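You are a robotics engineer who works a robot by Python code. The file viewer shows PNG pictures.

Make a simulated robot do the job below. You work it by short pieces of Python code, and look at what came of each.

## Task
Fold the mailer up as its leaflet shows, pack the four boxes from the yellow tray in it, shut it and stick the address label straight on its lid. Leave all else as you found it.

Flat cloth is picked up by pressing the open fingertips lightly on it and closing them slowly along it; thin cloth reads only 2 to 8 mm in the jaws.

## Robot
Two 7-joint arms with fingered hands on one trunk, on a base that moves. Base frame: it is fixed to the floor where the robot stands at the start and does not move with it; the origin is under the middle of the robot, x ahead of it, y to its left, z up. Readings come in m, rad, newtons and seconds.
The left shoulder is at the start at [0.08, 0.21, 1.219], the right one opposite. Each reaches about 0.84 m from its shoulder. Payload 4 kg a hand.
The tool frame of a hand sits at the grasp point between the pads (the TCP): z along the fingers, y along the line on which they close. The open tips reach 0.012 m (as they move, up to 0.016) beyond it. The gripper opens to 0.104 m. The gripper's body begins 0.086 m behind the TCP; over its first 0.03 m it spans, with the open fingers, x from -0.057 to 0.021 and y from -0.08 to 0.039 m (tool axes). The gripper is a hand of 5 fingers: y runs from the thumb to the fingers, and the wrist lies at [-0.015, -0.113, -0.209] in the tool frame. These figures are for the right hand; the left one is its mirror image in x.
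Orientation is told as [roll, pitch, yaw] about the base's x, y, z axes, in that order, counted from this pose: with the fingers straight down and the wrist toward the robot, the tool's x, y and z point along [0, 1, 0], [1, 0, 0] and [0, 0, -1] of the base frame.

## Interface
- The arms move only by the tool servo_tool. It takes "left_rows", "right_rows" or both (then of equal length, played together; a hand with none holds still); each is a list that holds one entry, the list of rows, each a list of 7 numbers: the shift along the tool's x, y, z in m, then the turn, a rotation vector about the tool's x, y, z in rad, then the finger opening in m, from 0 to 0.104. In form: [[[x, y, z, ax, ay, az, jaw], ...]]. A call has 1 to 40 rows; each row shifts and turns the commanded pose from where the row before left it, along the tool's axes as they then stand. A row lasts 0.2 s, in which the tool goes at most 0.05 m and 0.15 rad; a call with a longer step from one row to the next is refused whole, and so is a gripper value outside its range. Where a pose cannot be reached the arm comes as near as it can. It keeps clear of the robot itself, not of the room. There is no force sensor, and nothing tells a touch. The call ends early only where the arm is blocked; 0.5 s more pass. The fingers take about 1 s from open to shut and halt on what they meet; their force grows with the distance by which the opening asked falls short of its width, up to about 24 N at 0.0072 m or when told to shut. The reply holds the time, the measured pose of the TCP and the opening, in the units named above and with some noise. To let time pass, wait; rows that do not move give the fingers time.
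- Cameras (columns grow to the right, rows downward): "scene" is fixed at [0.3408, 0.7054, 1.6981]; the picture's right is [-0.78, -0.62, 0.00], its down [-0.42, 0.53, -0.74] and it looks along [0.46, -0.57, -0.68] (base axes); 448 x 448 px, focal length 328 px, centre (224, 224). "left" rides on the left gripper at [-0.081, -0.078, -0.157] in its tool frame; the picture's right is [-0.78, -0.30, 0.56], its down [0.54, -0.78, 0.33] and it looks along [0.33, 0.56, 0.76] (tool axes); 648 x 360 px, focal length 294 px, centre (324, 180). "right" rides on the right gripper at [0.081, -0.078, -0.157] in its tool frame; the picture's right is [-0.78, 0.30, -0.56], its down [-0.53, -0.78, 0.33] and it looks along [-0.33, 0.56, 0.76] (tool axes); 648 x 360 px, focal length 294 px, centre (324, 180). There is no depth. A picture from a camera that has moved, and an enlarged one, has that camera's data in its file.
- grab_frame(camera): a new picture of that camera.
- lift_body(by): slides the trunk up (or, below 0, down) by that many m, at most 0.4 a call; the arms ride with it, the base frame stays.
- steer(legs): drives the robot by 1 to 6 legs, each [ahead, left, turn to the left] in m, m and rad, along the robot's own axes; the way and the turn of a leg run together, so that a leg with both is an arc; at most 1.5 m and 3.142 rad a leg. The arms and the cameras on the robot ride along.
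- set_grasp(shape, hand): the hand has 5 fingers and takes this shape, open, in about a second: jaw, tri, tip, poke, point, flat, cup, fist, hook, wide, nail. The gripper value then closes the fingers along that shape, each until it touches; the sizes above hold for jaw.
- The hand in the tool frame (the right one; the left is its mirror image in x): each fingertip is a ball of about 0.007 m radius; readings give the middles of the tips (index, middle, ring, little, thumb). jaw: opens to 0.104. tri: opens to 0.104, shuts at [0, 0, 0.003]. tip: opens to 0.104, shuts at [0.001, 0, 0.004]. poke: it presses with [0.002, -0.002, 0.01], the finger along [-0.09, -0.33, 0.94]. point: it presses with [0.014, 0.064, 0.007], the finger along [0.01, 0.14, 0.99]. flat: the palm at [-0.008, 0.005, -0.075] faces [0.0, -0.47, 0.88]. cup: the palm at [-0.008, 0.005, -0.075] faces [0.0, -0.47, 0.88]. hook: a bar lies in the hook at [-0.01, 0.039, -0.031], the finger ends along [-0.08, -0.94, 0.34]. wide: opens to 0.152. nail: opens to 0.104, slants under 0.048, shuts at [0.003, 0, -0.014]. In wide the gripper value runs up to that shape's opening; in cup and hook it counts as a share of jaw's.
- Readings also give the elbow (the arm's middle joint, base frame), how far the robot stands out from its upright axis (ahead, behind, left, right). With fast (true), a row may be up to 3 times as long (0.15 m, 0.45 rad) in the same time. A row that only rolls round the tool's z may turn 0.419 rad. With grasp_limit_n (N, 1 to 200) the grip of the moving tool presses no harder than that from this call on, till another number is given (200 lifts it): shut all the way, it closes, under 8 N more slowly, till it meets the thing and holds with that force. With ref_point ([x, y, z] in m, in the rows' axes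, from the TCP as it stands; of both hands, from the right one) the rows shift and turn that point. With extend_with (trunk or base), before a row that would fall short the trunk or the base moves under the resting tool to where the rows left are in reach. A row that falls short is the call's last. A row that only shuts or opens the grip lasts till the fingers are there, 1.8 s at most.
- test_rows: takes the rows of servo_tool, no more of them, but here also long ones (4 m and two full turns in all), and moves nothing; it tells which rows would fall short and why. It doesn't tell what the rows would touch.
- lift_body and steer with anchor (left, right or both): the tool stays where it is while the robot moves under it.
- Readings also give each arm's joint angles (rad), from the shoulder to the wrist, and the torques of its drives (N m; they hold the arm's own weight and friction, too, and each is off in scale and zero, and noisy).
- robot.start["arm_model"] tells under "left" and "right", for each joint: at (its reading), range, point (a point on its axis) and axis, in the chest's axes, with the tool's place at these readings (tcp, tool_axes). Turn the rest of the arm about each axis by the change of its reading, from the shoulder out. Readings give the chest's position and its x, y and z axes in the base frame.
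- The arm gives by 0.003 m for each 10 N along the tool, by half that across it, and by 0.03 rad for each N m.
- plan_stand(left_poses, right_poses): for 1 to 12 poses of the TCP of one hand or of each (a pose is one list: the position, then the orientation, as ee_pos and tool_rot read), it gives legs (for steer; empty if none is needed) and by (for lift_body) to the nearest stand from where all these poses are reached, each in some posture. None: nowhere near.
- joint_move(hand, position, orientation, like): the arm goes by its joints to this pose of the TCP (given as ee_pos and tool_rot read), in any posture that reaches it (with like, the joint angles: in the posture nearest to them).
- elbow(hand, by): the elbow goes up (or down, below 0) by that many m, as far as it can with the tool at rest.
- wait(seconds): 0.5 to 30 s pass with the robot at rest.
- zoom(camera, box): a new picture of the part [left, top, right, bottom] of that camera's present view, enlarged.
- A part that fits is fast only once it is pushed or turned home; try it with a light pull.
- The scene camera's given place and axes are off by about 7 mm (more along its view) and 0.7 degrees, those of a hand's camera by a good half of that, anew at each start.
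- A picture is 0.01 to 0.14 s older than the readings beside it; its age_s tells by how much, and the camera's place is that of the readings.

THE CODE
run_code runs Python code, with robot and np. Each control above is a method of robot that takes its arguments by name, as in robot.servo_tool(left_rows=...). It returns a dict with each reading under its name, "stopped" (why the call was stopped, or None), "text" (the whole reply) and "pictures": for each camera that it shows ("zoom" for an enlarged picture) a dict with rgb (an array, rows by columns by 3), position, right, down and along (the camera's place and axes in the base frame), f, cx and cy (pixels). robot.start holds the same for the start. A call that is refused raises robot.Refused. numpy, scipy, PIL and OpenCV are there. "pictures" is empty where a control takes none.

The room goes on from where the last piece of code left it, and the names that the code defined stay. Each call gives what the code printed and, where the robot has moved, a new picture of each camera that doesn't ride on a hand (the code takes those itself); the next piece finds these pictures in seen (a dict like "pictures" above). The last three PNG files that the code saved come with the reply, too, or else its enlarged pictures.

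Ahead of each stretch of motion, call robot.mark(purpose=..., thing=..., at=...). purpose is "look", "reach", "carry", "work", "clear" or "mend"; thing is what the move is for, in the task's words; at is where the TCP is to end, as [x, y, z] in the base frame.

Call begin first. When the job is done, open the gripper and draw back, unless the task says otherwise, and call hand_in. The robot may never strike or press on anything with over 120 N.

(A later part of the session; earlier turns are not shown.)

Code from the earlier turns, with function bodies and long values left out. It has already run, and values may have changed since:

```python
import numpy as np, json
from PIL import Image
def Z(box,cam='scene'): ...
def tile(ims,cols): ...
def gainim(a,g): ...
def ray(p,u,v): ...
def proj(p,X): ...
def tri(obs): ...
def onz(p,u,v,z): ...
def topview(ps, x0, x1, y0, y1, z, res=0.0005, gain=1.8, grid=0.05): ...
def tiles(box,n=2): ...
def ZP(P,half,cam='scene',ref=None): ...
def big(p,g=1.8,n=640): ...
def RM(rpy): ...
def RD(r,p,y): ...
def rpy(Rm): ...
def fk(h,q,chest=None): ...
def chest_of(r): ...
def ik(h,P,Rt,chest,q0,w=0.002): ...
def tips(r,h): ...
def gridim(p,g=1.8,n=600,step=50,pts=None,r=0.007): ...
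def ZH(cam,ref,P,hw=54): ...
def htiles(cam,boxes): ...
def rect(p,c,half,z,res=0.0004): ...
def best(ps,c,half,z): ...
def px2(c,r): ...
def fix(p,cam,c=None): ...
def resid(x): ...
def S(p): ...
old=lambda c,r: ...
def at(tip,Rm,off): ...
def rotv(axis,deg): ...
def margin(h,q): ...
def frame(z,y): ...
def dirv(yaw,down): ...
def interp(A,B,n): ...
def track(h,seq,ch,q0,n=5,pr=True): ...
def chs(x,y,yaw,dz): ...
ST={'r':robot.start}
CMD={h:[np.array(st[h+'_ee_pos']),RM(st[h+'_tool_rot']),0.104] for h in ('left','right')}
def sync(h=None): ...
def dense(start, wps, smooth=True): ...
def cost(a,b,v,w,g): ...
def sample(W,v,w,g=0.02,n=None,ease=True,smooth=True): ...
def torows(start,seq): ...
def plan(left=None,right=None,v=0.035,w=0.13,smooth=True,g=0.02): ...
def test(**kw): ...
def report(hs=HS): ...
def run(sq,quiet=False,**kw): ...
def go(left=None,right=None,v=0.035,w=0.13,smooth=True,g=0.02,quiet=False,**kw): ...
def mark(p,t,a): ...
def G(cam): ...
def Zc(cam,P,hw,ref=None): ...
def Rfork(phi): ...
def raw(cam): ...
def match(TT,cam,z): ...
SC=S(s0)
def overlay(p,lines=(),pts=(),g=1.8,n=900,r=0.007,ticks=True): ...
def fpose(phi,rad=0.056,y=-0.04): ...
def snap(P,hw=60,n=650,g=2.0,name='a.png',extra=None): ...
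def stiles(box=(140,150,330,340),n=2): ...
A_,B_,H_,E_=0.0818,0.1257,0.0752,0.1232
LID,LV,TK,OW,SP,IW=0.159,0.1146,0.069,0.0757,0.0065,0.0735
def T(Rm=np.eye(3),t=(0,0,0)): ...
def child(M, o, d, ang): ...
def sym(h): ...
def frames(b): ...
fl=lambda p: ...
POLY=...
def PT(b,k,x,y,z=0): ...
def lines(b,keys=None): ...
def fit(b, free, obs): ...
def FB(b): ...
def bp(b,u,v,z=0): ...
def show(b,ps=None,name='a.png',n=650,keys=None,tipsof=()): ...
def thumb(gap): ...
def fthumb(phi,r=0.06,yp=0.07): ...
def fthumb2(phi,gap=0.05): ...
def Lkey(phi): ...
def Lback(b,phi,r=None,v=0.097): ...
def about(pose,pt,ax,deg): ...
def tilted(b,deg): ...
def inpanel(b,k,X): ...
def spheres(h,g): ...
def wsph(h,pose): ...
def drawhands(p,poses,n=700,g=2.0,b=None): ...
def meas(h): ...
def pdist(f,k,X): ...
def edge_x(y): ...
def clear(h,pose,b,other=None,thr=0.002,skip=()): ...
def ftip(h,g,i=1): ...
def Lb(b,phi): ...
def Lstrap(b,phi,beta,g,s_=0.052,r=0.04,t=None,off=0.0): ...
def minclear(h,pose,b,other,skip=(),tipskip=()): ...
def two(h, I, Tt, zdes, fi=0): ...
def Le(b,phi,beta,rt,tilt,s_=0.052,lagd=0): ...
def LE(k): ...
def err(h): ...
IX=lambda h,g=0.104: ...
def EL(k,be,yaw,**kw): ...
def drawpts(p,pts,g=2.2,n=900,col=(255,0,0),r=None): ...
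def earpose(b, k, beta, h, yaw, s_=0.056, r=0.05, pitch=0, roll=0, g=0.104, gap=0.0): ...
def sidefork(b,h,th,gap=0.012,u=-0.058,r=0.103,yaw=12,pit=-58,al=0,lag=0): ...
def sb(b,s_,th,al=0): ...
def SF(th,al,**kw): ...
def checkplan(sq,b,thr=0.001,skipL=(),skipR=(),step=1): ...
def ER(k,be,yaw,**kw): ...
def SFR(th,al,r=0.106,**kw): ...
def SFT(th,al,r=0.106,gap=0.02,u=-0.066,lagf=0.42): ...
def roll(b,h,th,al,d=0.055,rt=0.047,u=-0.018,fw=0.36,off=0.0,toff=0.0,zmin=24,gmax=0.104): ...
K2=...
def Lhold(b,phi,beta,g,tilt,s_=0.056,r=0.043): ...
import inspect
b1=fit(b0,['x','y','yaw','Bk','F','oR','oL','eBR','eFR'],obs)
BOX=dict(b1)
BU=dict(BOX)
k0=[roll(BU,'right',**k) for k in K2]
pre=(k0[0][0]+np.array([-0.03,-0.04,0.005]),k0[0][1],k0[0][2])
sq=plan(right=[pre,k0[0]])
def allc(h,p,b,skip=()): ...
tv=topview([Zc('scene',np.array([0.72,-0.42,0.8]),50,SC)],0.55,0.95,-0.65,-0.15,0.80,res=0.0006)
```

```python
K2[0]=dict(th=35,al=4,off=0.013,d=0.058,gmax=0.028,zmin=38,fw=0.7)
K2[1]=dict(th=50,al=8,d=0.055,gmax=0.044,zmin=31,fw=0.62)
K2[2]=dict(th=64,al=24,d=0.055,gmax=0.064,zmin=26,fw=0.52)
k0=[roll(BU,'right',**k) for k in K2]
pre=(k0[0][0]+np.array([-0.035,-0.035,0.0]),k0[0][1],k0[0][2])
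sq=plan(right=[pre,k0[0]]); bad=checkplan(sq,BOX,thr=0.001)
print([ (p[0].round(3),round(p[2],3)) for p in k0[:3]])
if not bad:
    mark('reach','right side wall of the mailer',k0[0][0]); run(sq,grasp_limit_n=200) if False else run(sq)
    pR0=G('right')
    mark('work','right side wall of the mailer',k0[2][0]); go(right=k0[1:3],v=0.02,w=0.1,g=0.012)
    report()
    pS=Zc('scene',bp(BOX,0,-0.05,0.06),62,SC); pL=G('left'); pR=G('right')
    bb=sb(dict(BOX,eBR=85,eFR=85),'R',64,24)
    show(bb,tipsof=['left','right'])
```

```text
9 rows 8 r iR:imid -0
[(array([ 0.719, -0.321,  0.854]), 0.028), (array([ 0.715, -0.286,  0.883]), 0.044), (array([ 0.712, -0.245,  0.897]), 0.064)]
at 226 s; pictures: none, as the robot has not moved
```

```python
mark('reach','right side wall of the mailer',k0[0][0]); run(sq)
pR0=G('right')
mark('work','right side wall of the mailer',k0[2][0]); go(right=k0[1:3],v=0.02,w=0.1,g=0.012)
report(['left'])
pS=Zc('scene',bp(BOX,0,-0.05,0.06),62,SC); pL=G('left'); pR=G('right')
bb=sb(dict(BOX,eBR=85,eFR=85),'R',64,24)
show(bb,tipsof=['left','right'])
```

```text
right P [ 0.7183 -0.3193  0.8535] err mm [-0.4  1.7 -0.3] rot err deg [-0.1 -0.3  0.1] gap 0.0261 q [ 0.9   0.56 -0.43  0.69  1.85 -1.77 -2.17] tq [ 0.9 10.4  0.9  4.   0.8 -0.6  0. ]
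right P [ 0.7106 -0.2442  0.8971] err mm [-1.   0.8  0.6] rot err deg [-0.1 -0.2  0.4] gap 0.0644 q [ 0.8   0.47 -0.46  0.85  1.99 -1.75 -1.97] tq [ 0.5  9.3  0.7  4.3  0.8 -0.3  0. ]
left P [0.7292 0.0467 0.845 ] err mm [ 0.6 -1.6  1.9] rot err deg [-0.1  0.3 -0.1] gap 0.0001 q [ 0.08  0.09 -0.31  1.78  0.24 -1.03 -1.12] tq [ 1.   5.6 -0.5  6.3  0.2  0.9 -0.1]
at 231 s; pictures: scene, a.png
```

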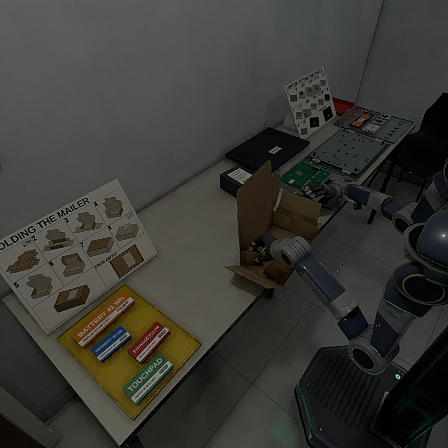

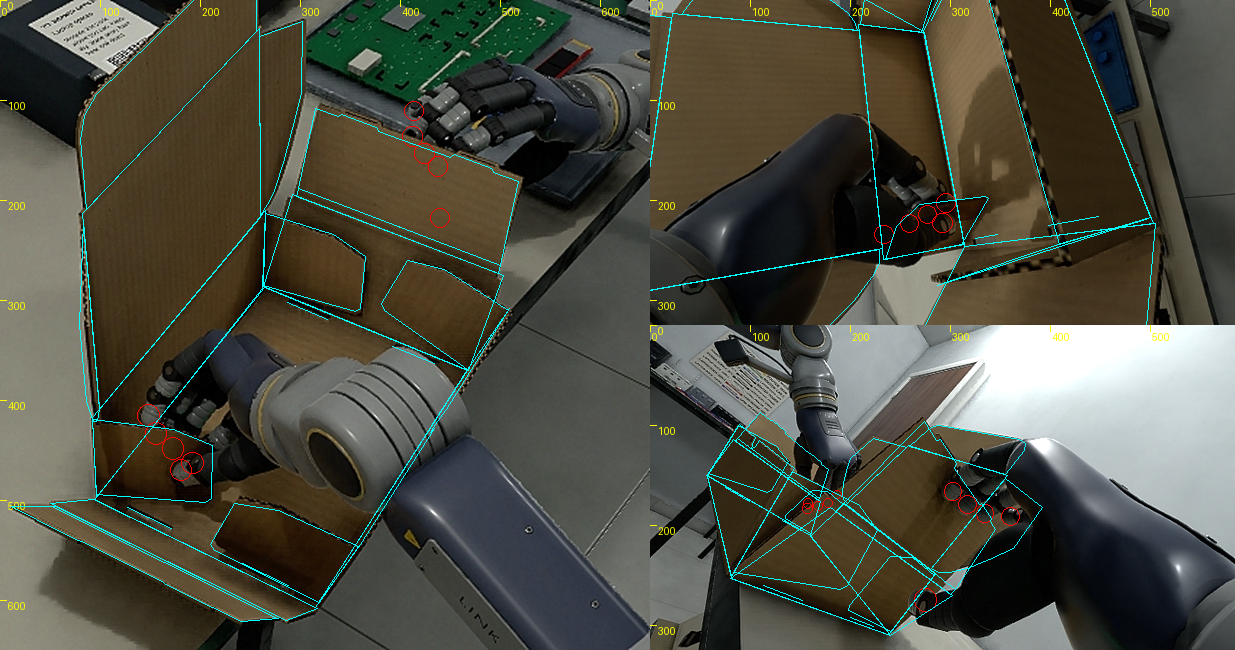

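```python
pZ=Zc('scene',bp(BOX,0,-0.13,0.06),37,SC)
Image.fromarray(np.hstack([overlay(pZ,[],[],n=800,g=2.2),overlay(pZ,lines(bb),[],n=800,g=2.2)])).save('a.png')
```

```text
at 231 s; pictures: a.png
```

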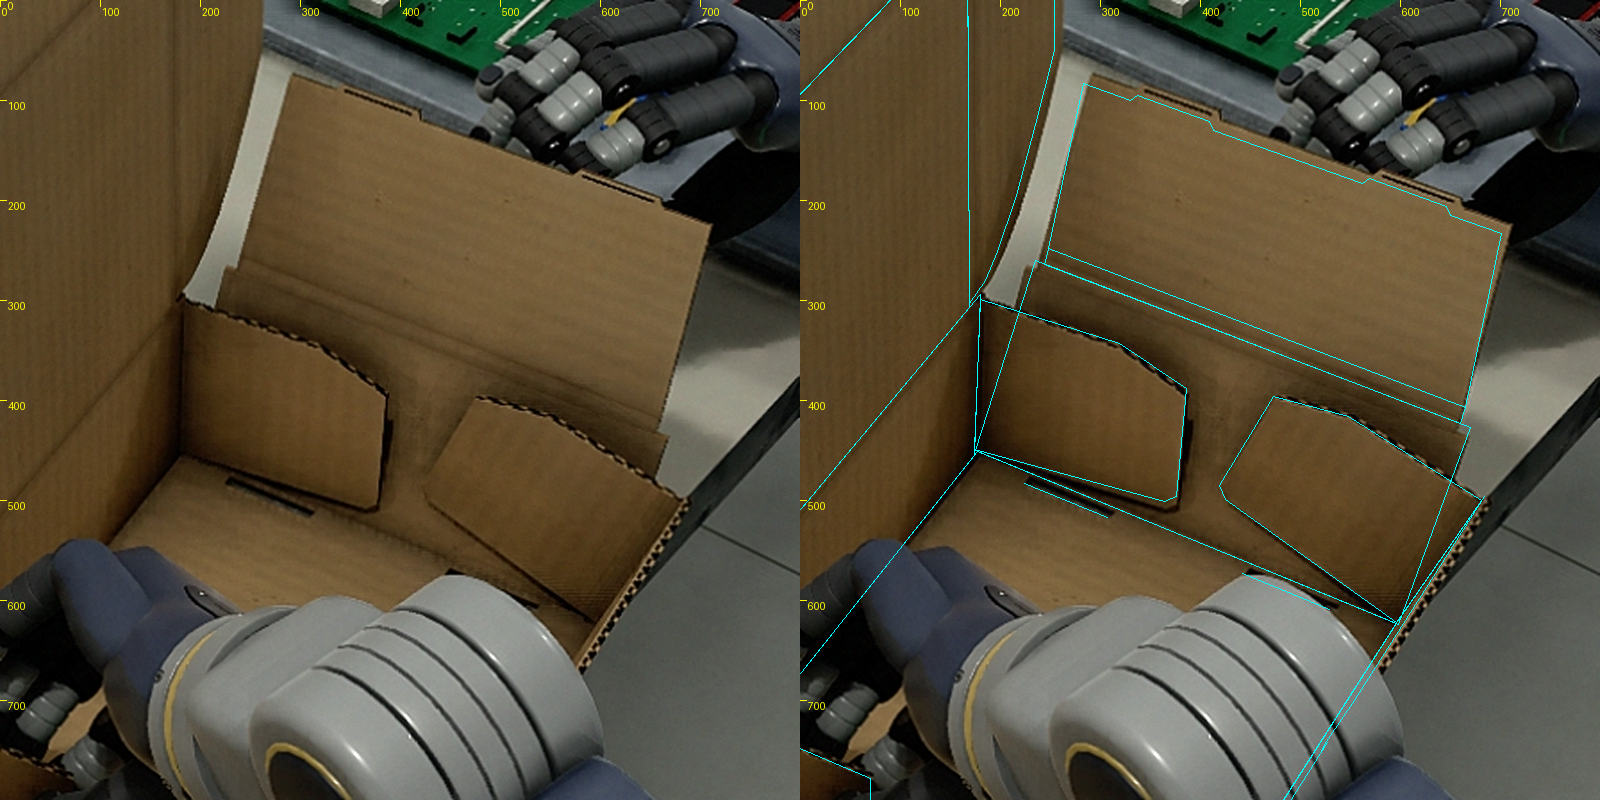

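```python
hin=bp(BOX,A_,0,0); ax=FB(BOX)[:3,1]
P1,R1=about(CMD['left'],hin,ax,-5.0)
print(P1-CMD['left'][0])
assert P1[2]<CMD['left'][0][2]
P2=P1+np.array([0,0,-0.004])
mark('work','right side wall of the mailer',k0[4][0])
go(left=[(P1,R1,0.0),(P2,R1,0.0)],right=k0[3:5],v=0.02,w=0.1,g=0.012)
pS=Zc('scene',bp(BOX,0,-0.05,0.06),62,SC); pL=G('left'); pR=G('right')
bb=sb(dict(BOX,eBR=90,eFR=90,Bk=90),'R',89,72)
show(bb,tipsof=['left','right'])
pZ=Zc('scene',bp(BOX,0,-0.13,0.06),37,SC)
Image.fromarray(np.hstack([overlay(pZ,[],[],n=800,g=2.2),overlay(pZ,lines(bb),[],n=800,g=2.2)])).save('b.png')
```

```text
[-0.0035 -0.0003 -0.0047]
left P [0.7241 0.0465 0.8379] err mm [-1.  -1.5  3.5] rot err deg [-0.  -0.2  0.2] gap 0.0001 q [ 0.08  0.   -0.31  1.79  0.2  -0.87 -1.16] tq [ 0.7  2.8 -0.8  3.9  0.   0.3  0. ]
right P [ 0.7038 -0.16    0.8836] err mm [0.2 0.6 2.1] rot err deg [0.3 0.1 0.1] gap 0.071 q [ 0.74  0.4  -0.6   1.2   1.69 -1.55 -1.79] tq [-0.2  6.6 -0.2  3.9  0.4 -0.3 -0. ]
at 233 s; pictures: scene, a.png, b.png
```

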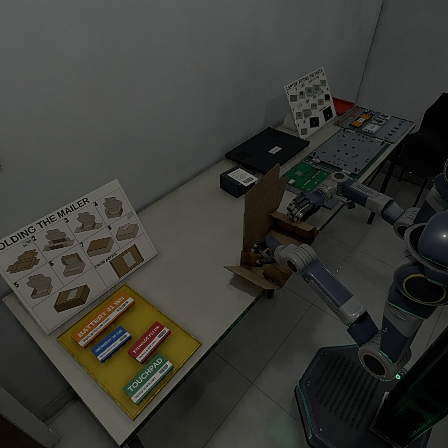

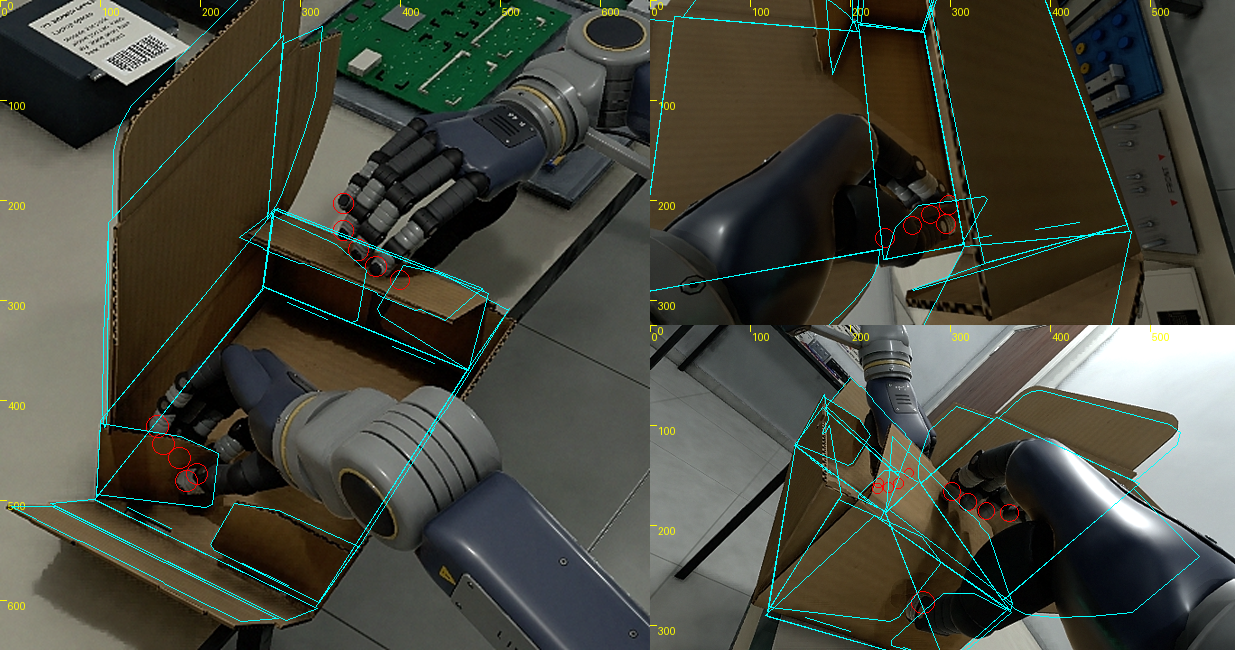

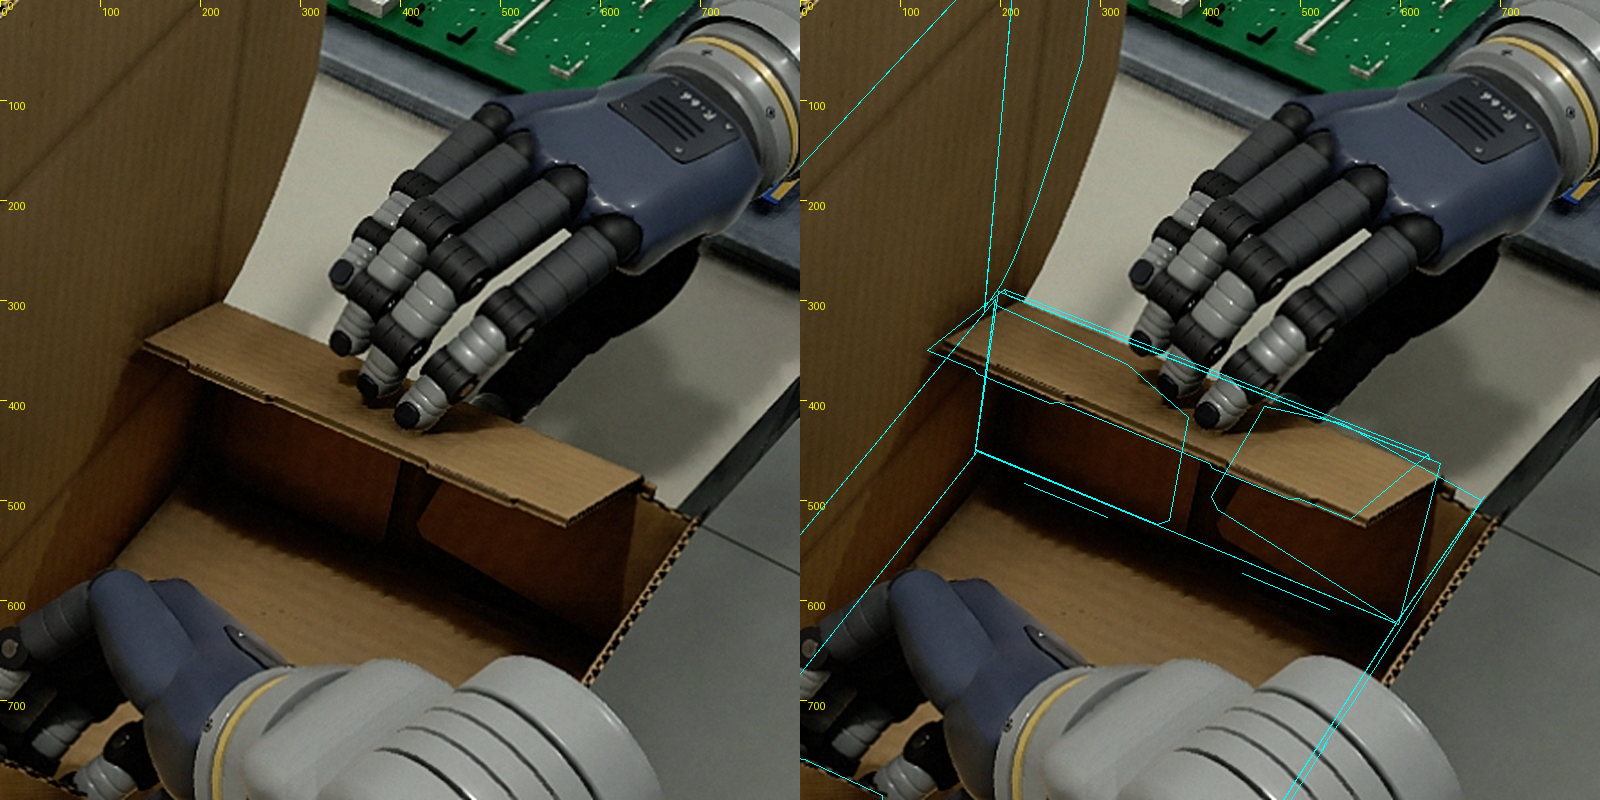

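```python
Image.fromarray(overlay(pS,[],[],n=1000,g=2.2)).save('a.png')
pL2=Zc('left',bp(BOX,0.075,-0.07,0.09),110)
pR2=Zc('right',bp(BOX,-0.07,-0.11,0.07),130)
Image.fromarray(np.vstack([overlay(pL2,[],[],n=900,g=2.2),overlay(pR2,[],[],n=900,g=1.8)])).save('b.png')
```

```text
at 233 s; pictures: a.png, b.png
```

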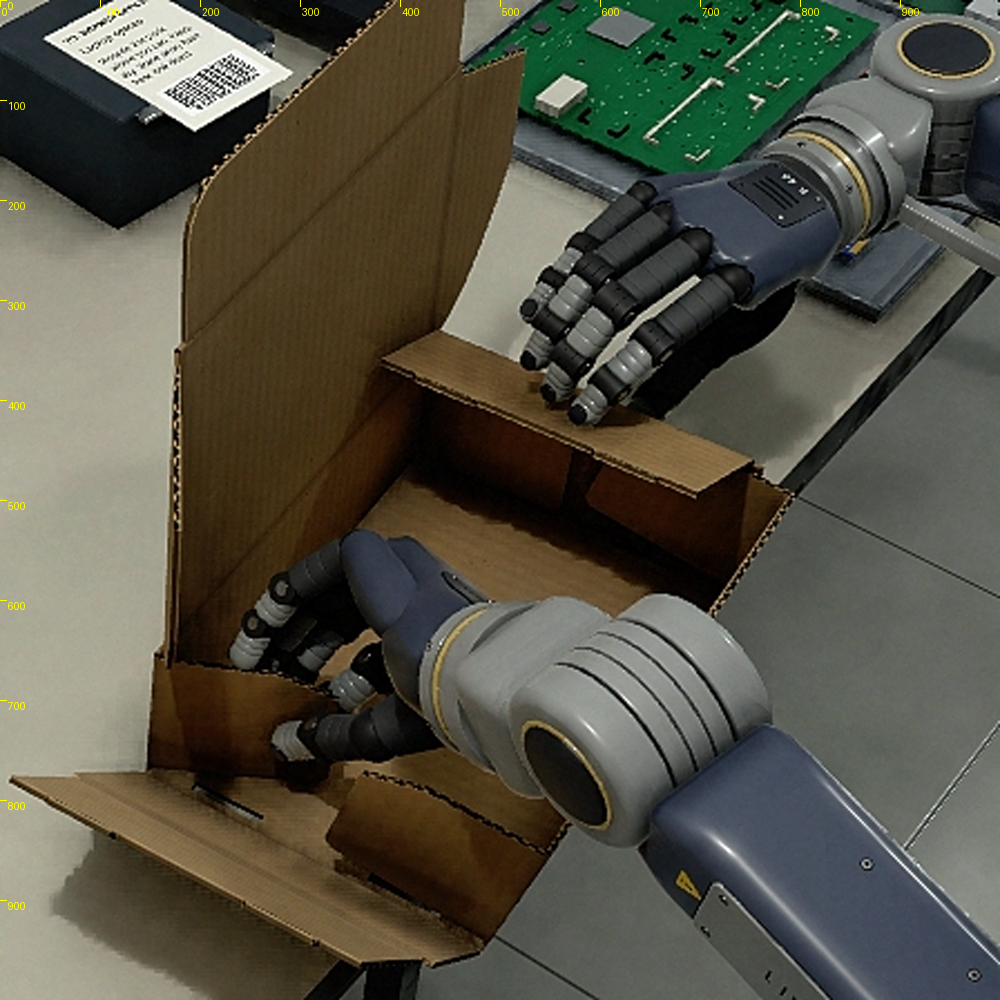

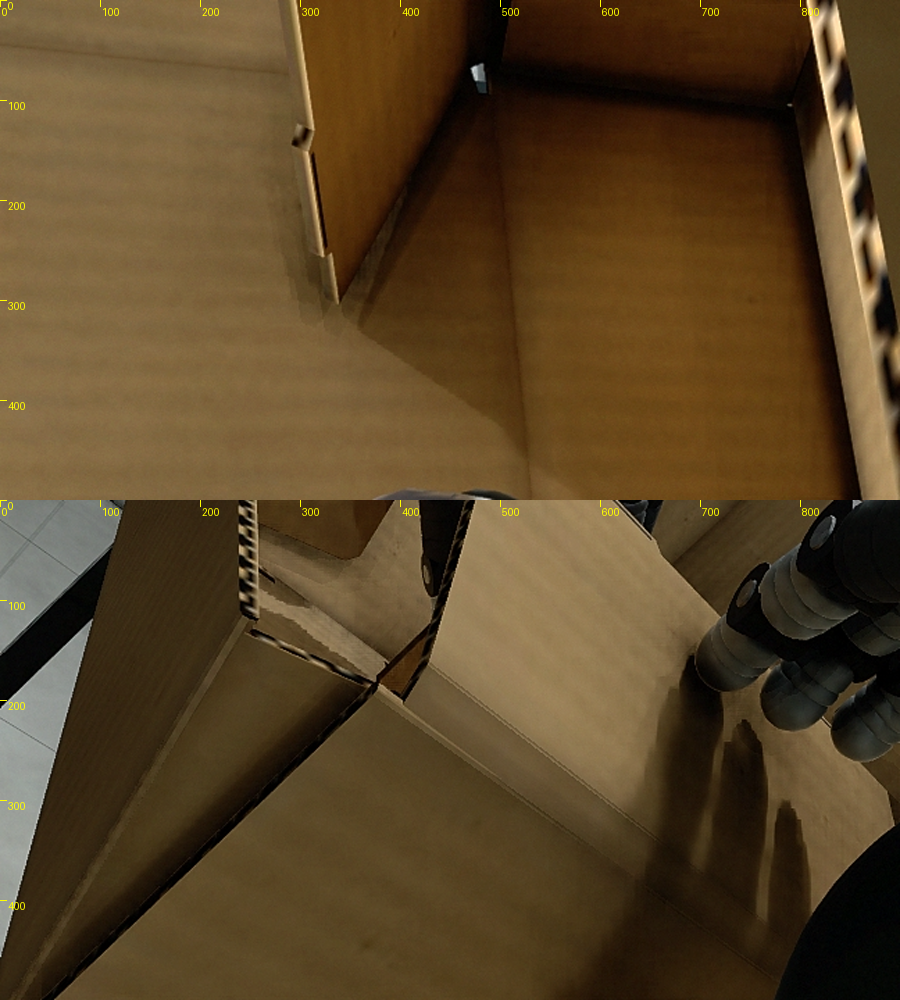

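```python
obs=[(pS,1000,382,361,'iR',IW,0.0758),(pS,1000,697,494,'iR',IW,-0.0758),(pS,1000,752,461,'iR',0,-0.079),(pS,1000,795,493,'F',H_,E_),(pS,1000,180,347,'lid',LID,LV),(pS,1000,524,52,'dR',0.066,0.129),(pS,1000,12,778,'iL',IW,-0.0758),(pS,1000,192,785,'base',0.0595,0.1195),(pS,1000,263,818,'base',0.0265,0.1195),(pS,1000,484,945,'base',-A_,B_),(pS,1000,157,654,'Bk',H_,E_),(pS,1000,585,500,'eFR',0.0772,-0.007),(pL2,900,338,302,'iR',IW,0.0758)]
b1=fit(bb,['x','y','yaw','Bk','F','oR','iR','oL','eFR'],obs)
show(b1,tipsof=['left','right'])
print(np.linalg.inv(frames(b1)['lid'])@np.r_[PT(b1,'iR',IW,0.0758),1],np.linalg.inv(frames(b1)['Bk'])@np.r_[PT(b1,'iR',0,0.079),1])
print([ (np.linalg.inv(frames(b1)[k])@np.r_[t,1]).round(4) for k,t in zip(['iR']*4+['oR'],tips(ST['r'],'right'))])
```

```text
{'x': 0.7041, 'y': -0.0488, 'yaw': 4.0936, 'Bk': 91.1925, 'F': 75.5981, 'oR': 91.1635, 'iR': 27.3417, 'oL': 42.3792, 'eFR': 97.8312} res mm [0.5 0.5 0.7 1.2 1.3 0.4 0.5 2.  0.6 1.1 0.8 0.1 0.8]
[ 0.0373 -0.0539  0.005   1.    ] [ 0.0809 -0.1202  0.0011  1.    ]
[array([ 0.0509, -0.0102, -0.007 ,  1.    ]), array([ 0.0485,  0.0055, -0.0122,  1.    ]), array([ 0.0454,  0.0206, -0.0203,  1.    ]), array([ 0.0402,  0.0284, -0.0362,  1.    ]), array([ 0.0502, -0.0091, -0.0138,  1.    ])]
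at 233 s; pictures: a.png
```

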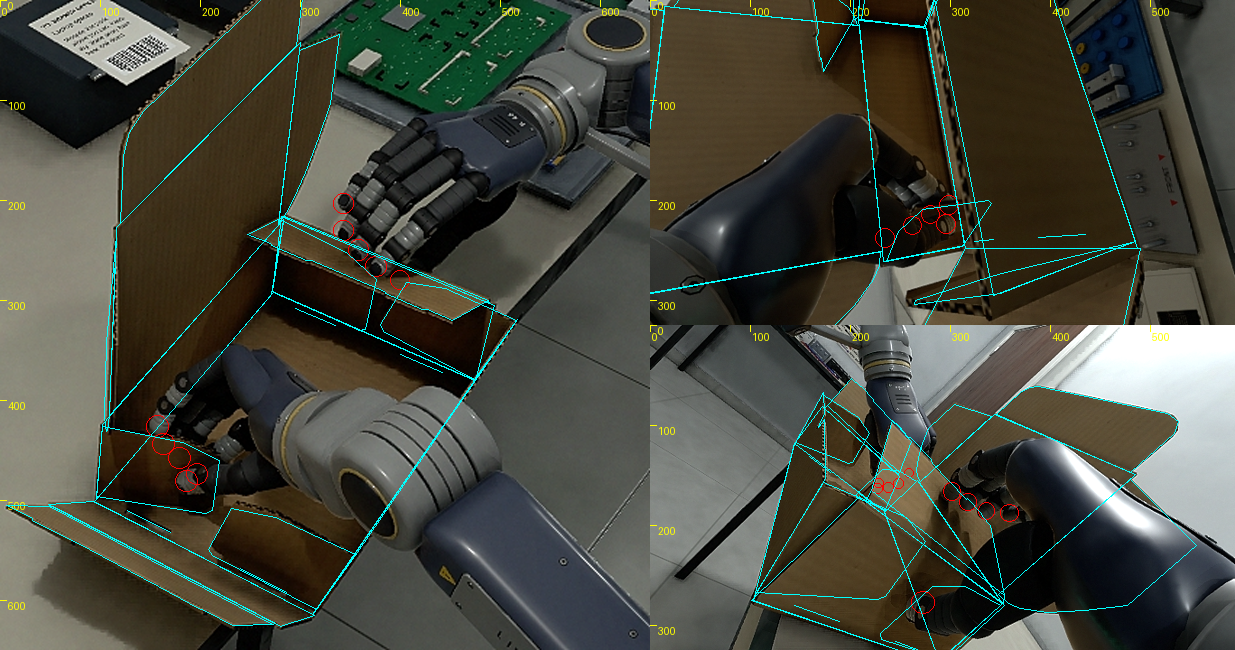

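```python
BOX=dict(b1); BU=dict(b1)
k0=[roll(BU,'right',**k) for k in K2]
mark('work','right inner wall of the mailer',k0[6][0])
go(right=k0[5:7],v=0.015,w=0.09,g=0.01)
report(['left'])
pS=Zc('scene',bp(BOX,0,-0.05,0.06),62,SC); pL=G('left'); pR=G('right')
bb=sb(dict(BOX,eBR=90,eFR=90),'R',90,128)
show(bb,tipsof=['left','right'])
pZ=Zc('scene',bp(BOX,0,-0.13,0.06),37,SC)
Image.fromarray(np.hstack([overlay(pZ,[],[],n=800,g=2.2),overlay(pZ,lines(bb),[],n=800,g=2.2)])).save('b.png')
```

```text
right P [ 0.6916 -0.1515  0.8731] err mm [-3.7  2.  19.1] rot err deg [ 3.4 -1.   0.4] gap 0.053 q [ 0.74  0.36 -0.74  1.63  1.08 -1.45 -1.5 ] tq [-0.7 -1.2 -3.  -3.5 -3.2 -2.5 -0.3]
left P [0.7235 0.0488 0.8372] err mm [-1.6  0.8  2.8] rot err deg [-0.  -0.3  0.2] gap 0.0001 q [ 0.08  0.01 -0.31  1.78  0.21 -0.87 -1.16] tq [ 0.1  3.2 -1.6  5.   0.4  0.   0.2]
at 235 s; pictures: scene, a.png, b.png
```

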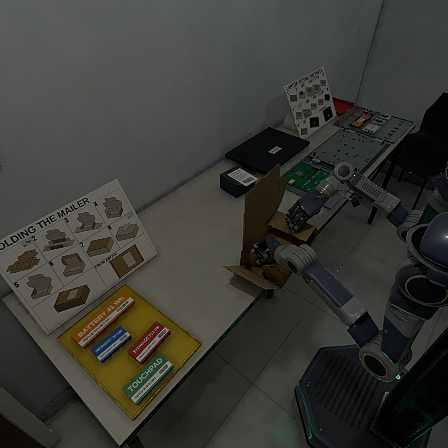

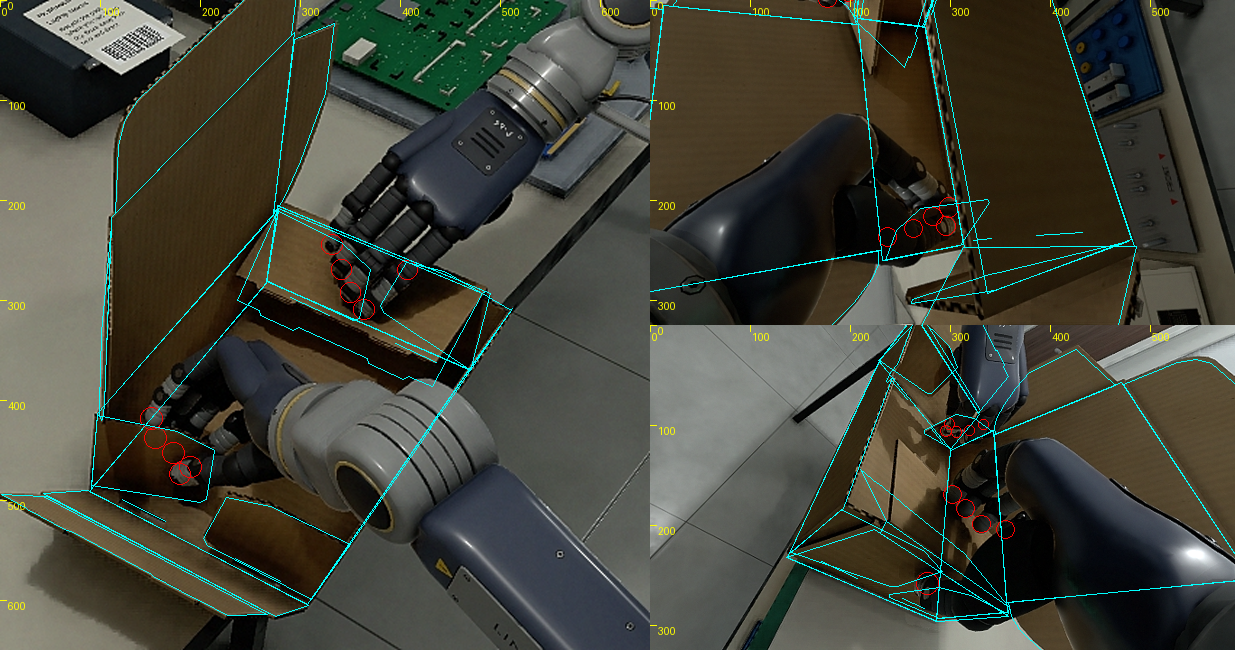

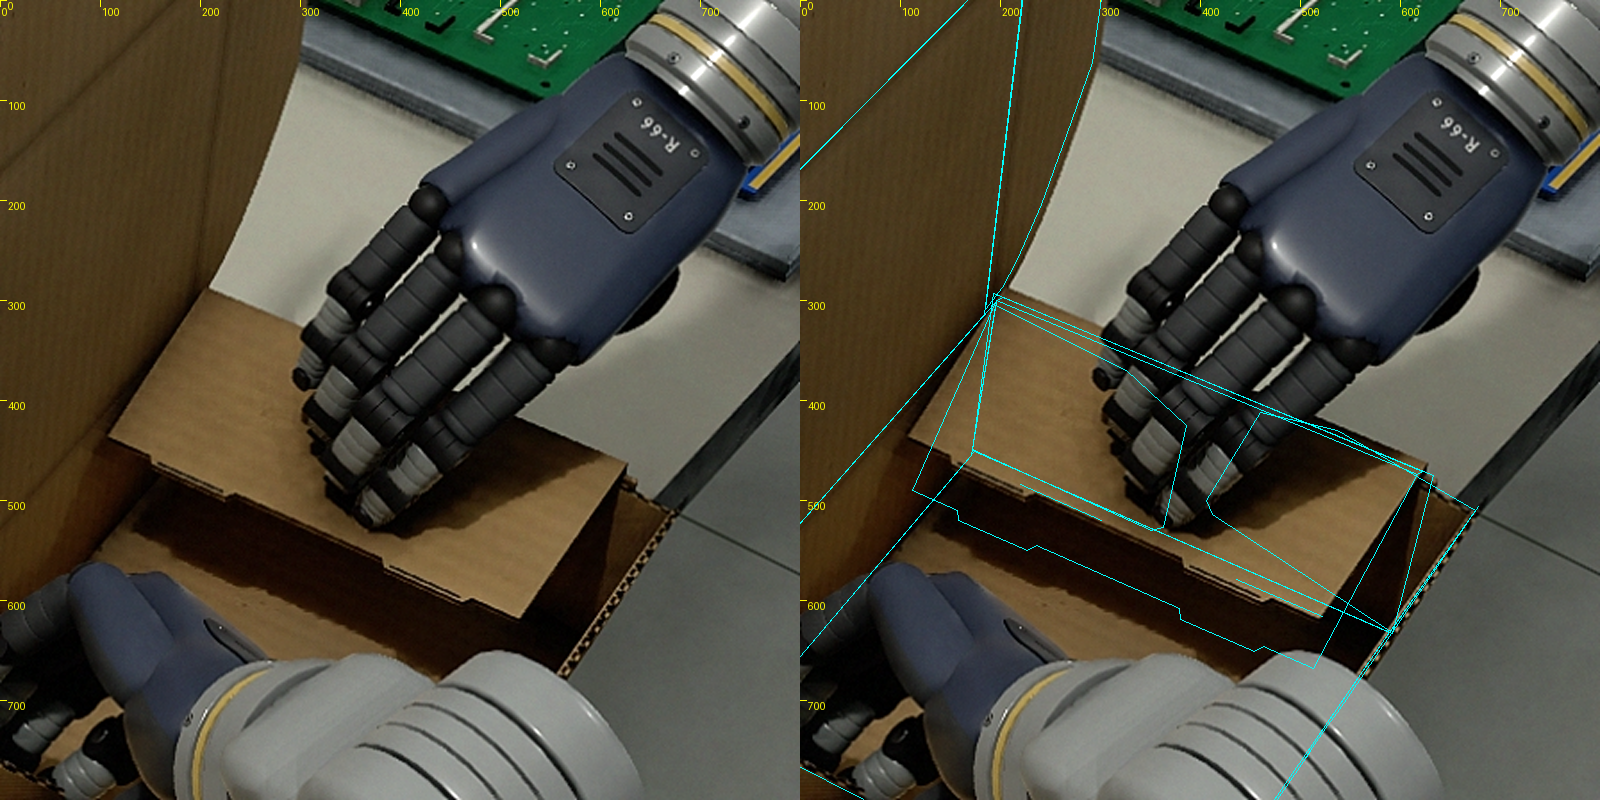

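```python
pL2=Zc('left',bp(BOX,0.06,-0.09,0.06),130)
pR2=Zc('right',bp(BOX,-0.07,-0.11,0.06),110)
Image.fromarray(np.vstack([overlay(pL2,[],[],n=1000,g=2.6),overlay(pR2,[],[],n=1000,g=2.0)])).save('b.png')
Image.fromarray(overlay(pS,[],[],n=1000,g=2.4)).save('a.png')
print(tips(ST['r'],'right'))
```

```text
[[ 0.6902 -0.1107  0.8773]
 [ 0.7045 -0.116   0.881 ]
 [ 0.7176 -0.1245  0.8889]
 [ 0.7288 -0.1267  0.9043]
 [ 0.6925 -0.1794  0.8638]]
at 235 s; pictures: b.png, a.png
```

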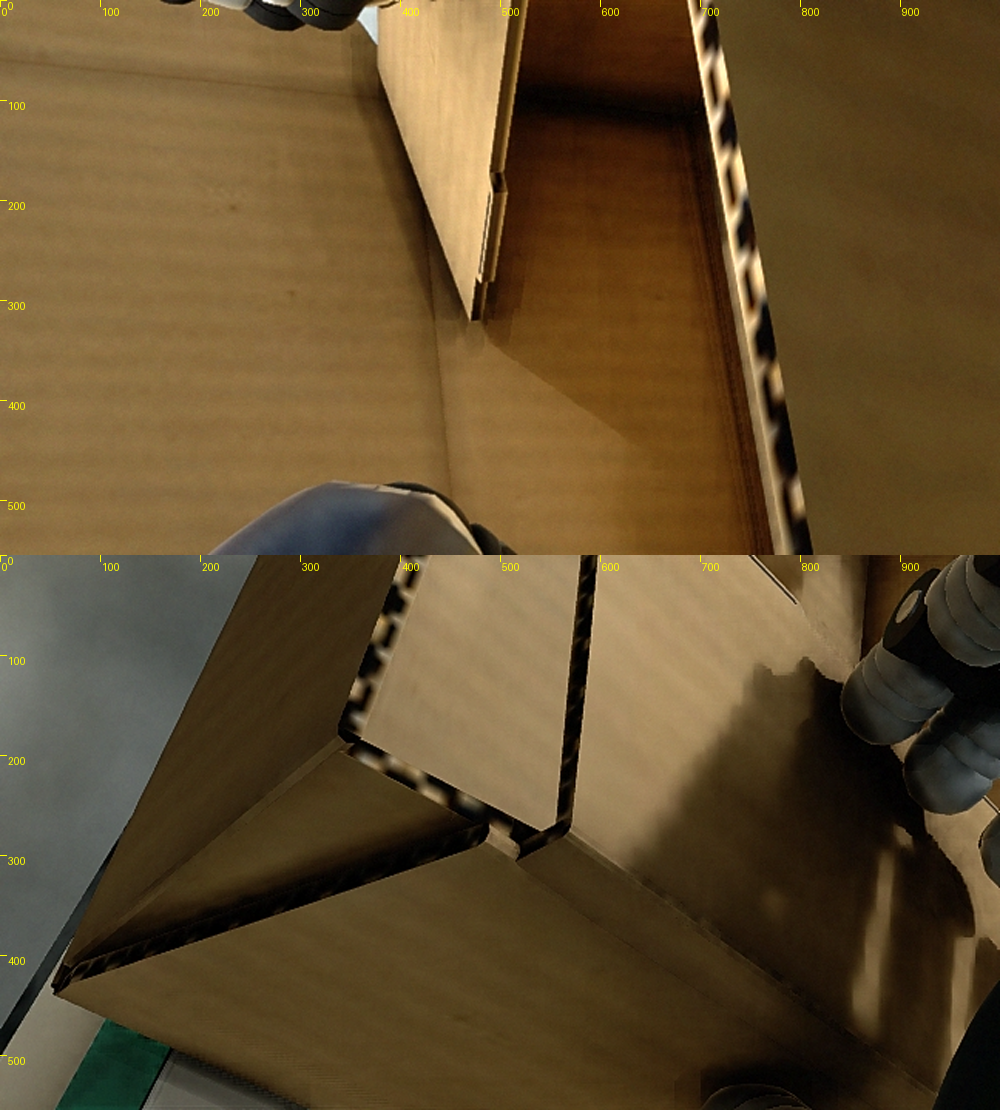

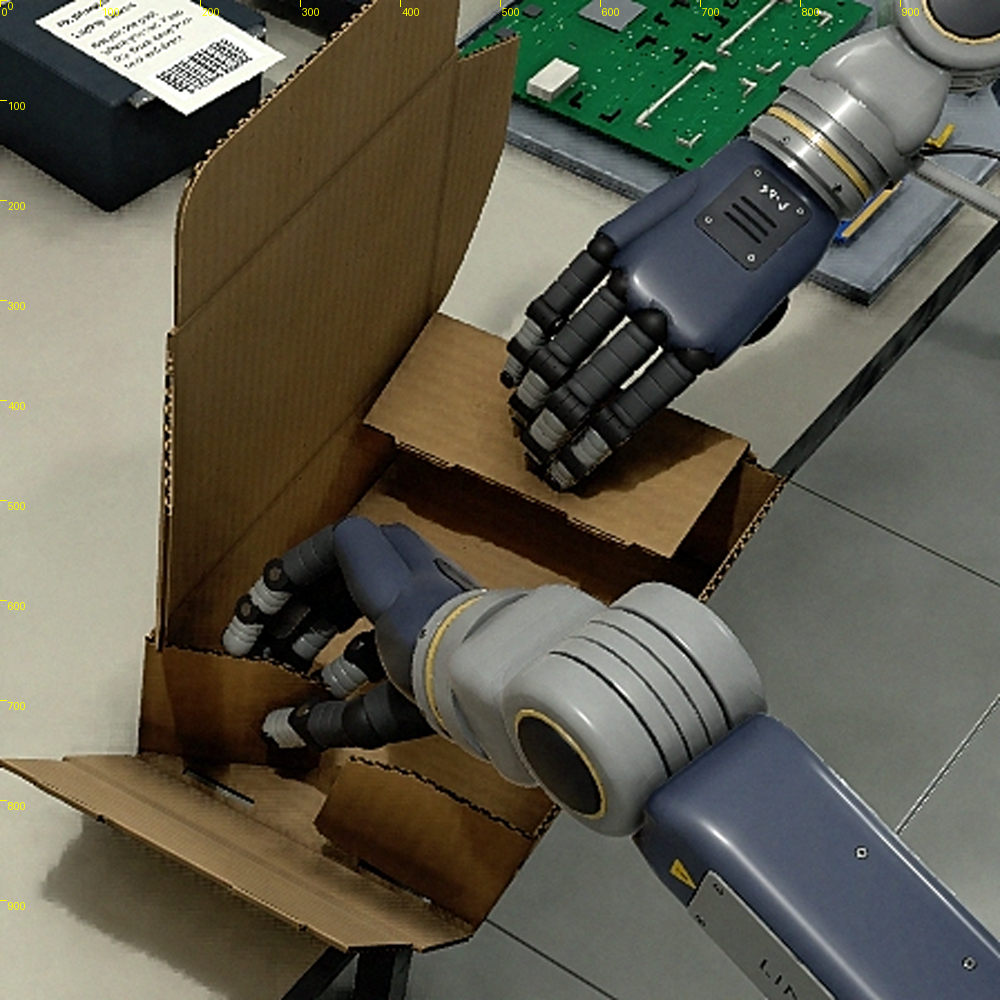

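```python
obs=[(pS,1000,364,423,'iR',IW,0.0758),(pS,1000,670,557,'iR',IW,-0.0758),(pS,1000,749,446,'iR',0,-0.079),(pS,1000,783,478,'F',H_,E_),(pS,1000,170,335,'lid',LID,LV),(pS,1000,520,38,'dR',0.066,0.129),(pS,1000,183,769,'base',0.0595,0.1195),(pS,1000,253,803,'base',0.0265,0.1195),(pS,1000,473,930,'base',-A_,B_),(pS,1000,147,636,'Bk',H_,E_),(pL2,1000,473,320,'iR',IW,0.0758),(pS,1000,437,313,'iR',0,0.079)]
b1=fit(dict(BOX,sR=5,iR=95),['x','y','yaw','Bk','F','oR','iR','sR'],obs)
show(b1,tipsof=['left','right'])
Bi=np.linalg.inv(FB(b1)); tp=tips(ST['r'],'right')
print([(Bi@np.r_[t,1])[:3].round(4) for t in tp])
print([ (np.linalg.inv(frames(b1)[k])@np.r_[t,1]).round(4) for k,t in zip(['iR']*4+['oR'],tp)])
print('model tips',[ (Bi@np.r_[meas('right')[0]+meas('right')[1]@ftip('right',meas('right')[2],i),1])[:3].round(4) for i in range(5)])
```

```text
{'x': 0.7033, 'y': -0.0477, 'yaw': 3.4978, 'Bk': 91.2042, 'F': 77.9512, 'oR': 89.8006, 'iR': 77.8603, 'sR': 22.7007} res mm [0.7 0.7 0.3 1.3 0.3 0.2 1.6 0.6 1.7 0.4 0.4 0.5]
[array([-0.017 , -0.0621,  0.0763]), array([-0.003 , -0.0682,  0.08  ]), array([ 0.0096, -0.0775,  0.0879]), array([ 0.0206, -0.0804,  0.1033]), array([-0.0189, -0.1308,  0.0628])]
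[array([ 0.0613, -0.017 , -0.0057,  1.    ]), array([ 0.0547, -0.003 , -0.0082,  1.    ]), array([ 0.0441,  0.0096, -0.0144,  1.    ]), array([ 0.0385,  0.0206, -0.029 ,  1.    ]), array([ 0.0628, -0.0189, -0.0049,  1.    ])]
model tips [array([-0.0201, -0.0688,  0.0742]), array([-0.0041, -0.0711,  0.0794]), array([ 0.0094, -0.074 ,  0.0884]), array([ 0.0187, -0.0791,  0.1081]), array([-0.0194, -0.1369,  0.0616])]
at 235 s; pictures: a.png
```

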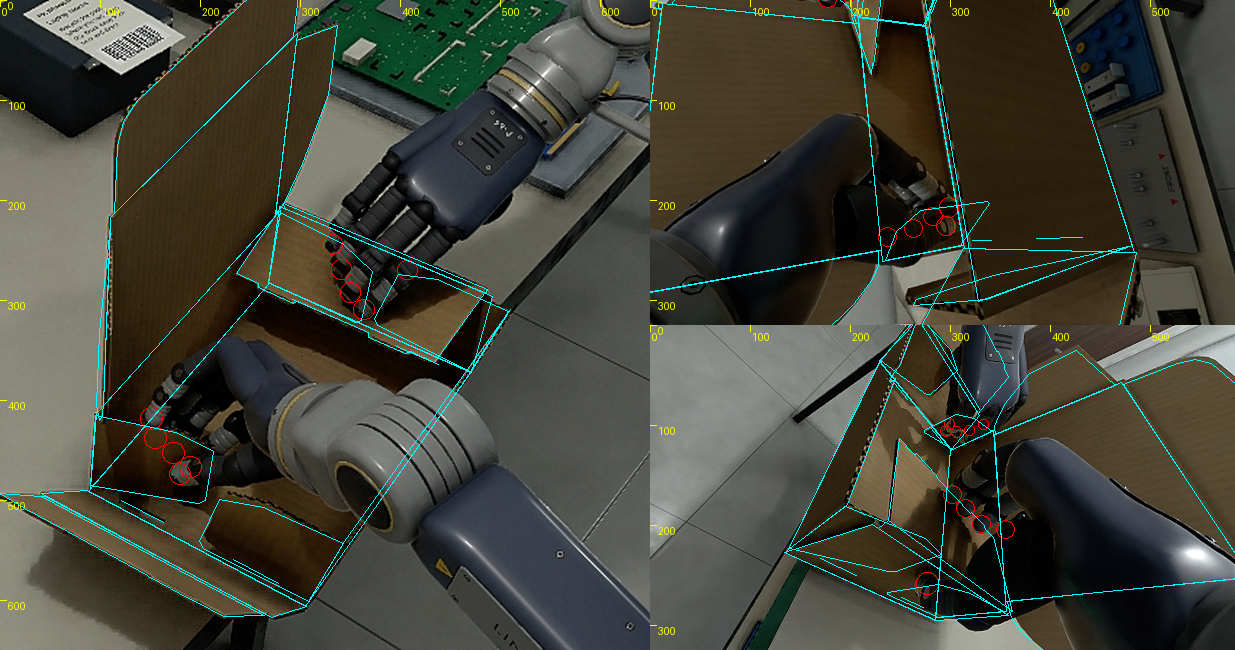

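```python
BOX=dict(b1,eFR=100,eBR=90)
def piv(b,I,Tt,fw=0.3,h='right'):
    B=FB(b)[:3,:3]; t=np.array(I)-np.array(Tt); t[2]=0; t/=np.linalg.norm(t); n=np.array([t[1],-t[0],0])*(1 if h=='right' else -1)
    return two(h,bp(b,*I),bp(b,*Tt),B@(np.array([0,0,-1.])+fw*n))
Ic=(Bi@frames(BOX)['iR']@np.array([0.057,-0.019,-0.0082,1]))[:3]; print(Ic)
I0=Ic+np.array([0,0,-0.004])
TH=[(-0.019,-0.137,0.060),(-0.060,-0.150,0.064),(-0.098,-0.140,0.070),(-0.116,-0.112,0.066),(-0.108,-0.106,0.061),(-0.088,-0.103,0.060)]
pv=[piv(BOX,I0,t) for t in TH]
for p in pv: print(p[0].round(3),np.degrees(rpy(p[1])).round(0),round(p[2],3),clear('right',p,BOX,meas('left'),thr=0.004))
track('right',[(str(i),p[0],p[1]) for i,p in enumerate(pv)],chest_of(ST['r']),ST['r']['right_joint angles'])
test(right=pv)
sq=plan(right=pv,v=0.015,w=0.09,g=0.01); checkplan(sq,BOX,thr=0.002,skipR=('iR',))
```

```text
[-0.019  -0.0659  0.0795]
[ 0.693 -0.15   0.873] [-16. -14.  89.] 0.056 oR:ttip 2, iR:itip -4
[ 0.672 -0.158  0.875] [-16.  -8.  64.] 0.078 iR:itip -4
[ 0.653 -0.155  0.878] [-17.  -4.  44.] 0.092 iR:itip -4
[ 0.643 -0.142  0.876] [-16.  -6.  26.] 0.091 iR:itip -4
[ 0.646 -0.139  0.873] [-16. -10.  24.] 0.082 F:ttip 4, iR:itip -4
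[ 0.656 -0.137  0.873] [-16. -13.  28.] 0.063 F:tip_ -5, iR:itip -4
0 0.000 m0.53(j6) [ 0.7085  0.4043 -0.7348  1.5672  1.1312 -1.474  -1.4564] [ 0.366  -0.333   0.9383  0.6463 -0.3091  1.0445]
1 0.000 m0.56(j6) [ 0.7423  0.133  -0.7592  1.8927  0.6503 -1.3518 -1.0834] [ 0.3051 -0.2821  0.9204  0.5703 -0.2665  1.0612]
2 0.000 m0.53(j4) [ 0.6522  0.0005 -0.8411  2.0395  0.1737 -1.2966 -0.6439] [ 0.2762 -0.2586  0.9196  0.5296 -0.2104  1.0741]
3 0.000 m0.50(j4) [ 0.5788 -0.0976 -0.9562  2.0624 -0.2428 -1.2221 -0.205 ] [ 0.2527 -0.2461  0.922   0.5017 -0.1606  1.0672]
4 0.000 m0.50(j4) [ 0.5772 -0.1718 -0.9306  2.0565 -0.2862 -1.1056 -0.2038] [ 0.2342 -0.2337  0.9259  0.4946 -0.159   1.0562]
5 0.000 m0.51(j4) [ 0.579  -0.1942 -0.8673  2.0432 -0.1817 -1.0088 -0.3198] [ 0.2283 -0.2288  0.9275  0.4976 -0.1705  1.0478]
13 rows; every row is in reach
right fingertips at the last pose, as now bent (base frame): [[0.689, -0.115, 0.879], [0.692, -0.13, 0.881], [0.691, -0.146, 0.887], [0.694, -0.157, 0.903], [0.63, -0.149, 0.864]]
19 rows 0 r oR:ttip 1 | 16 r F:ttip -5 | 17 r F:ttip -6 | 18 r F:tip_ -5
at 235 s; pictures: scene
```

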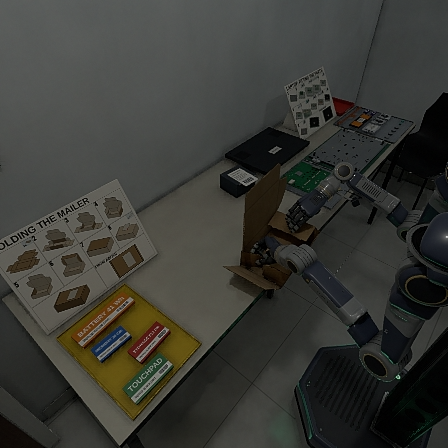

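```python
mark('mend','front wall of the mailer',pv[-1][0])
run(sq); report(['left'])
pS=Zc('scene',bp(BOX,0,-0.05,0.06),62,SC); pL=G('left'); pR=G('right')
bb=dict(BOX,F=90)
show(bb,tipsof=['left','right'])
pZ=Zc('scene',bp(BOX,-0.02,-0.11,0.06),37,SC)
Image.fromarray(np.hstack([overlay(pZ,[],[],n=800,g=2.2),overlay(pZ,lines(bb),[],n=800,g=2.2)])).save('b.png')
print([(Bi@np.r_[t,1])[:3].round(4) for t in tips(ST['r'],'right')])
```

```text
right P [ 0.6545 -0.1343  0.8745] err mm [-1.7  2.6  1.6] rot err deg [ 0.3 -0.   0.2] gap 0.0519 q [ 0.61 -0.23 -0.89  2.07 -0.19 -1.01 -0.35] tq [ 0.2  0.2 -1.1  4.6  0.1  1.7  0. ]
left P [0.725  0.0491 0.8375] err mm [-0.1  1.1  3.1] rot err deg [-0.  -0.1  0.3] gap 0.0001 q [ 0.08  0.01 -0.31  1.79  0.21 -0.88 -1.16] tq [ 0.7  2.9 -1.1  4.2  0.3  0.1  0.1]
[array([-0.0247, -0.0655,  0.0764]), array([-0.0141, -0.0772,  0.0811]), array([-0.0092, -0.0909,  0.0898]), array([-0.0069, -0.1028,  0.1056]), array([-0.0775, -0.0946,  0.0642])]
at 240 s; pictures: scene, a.png, b.png
```

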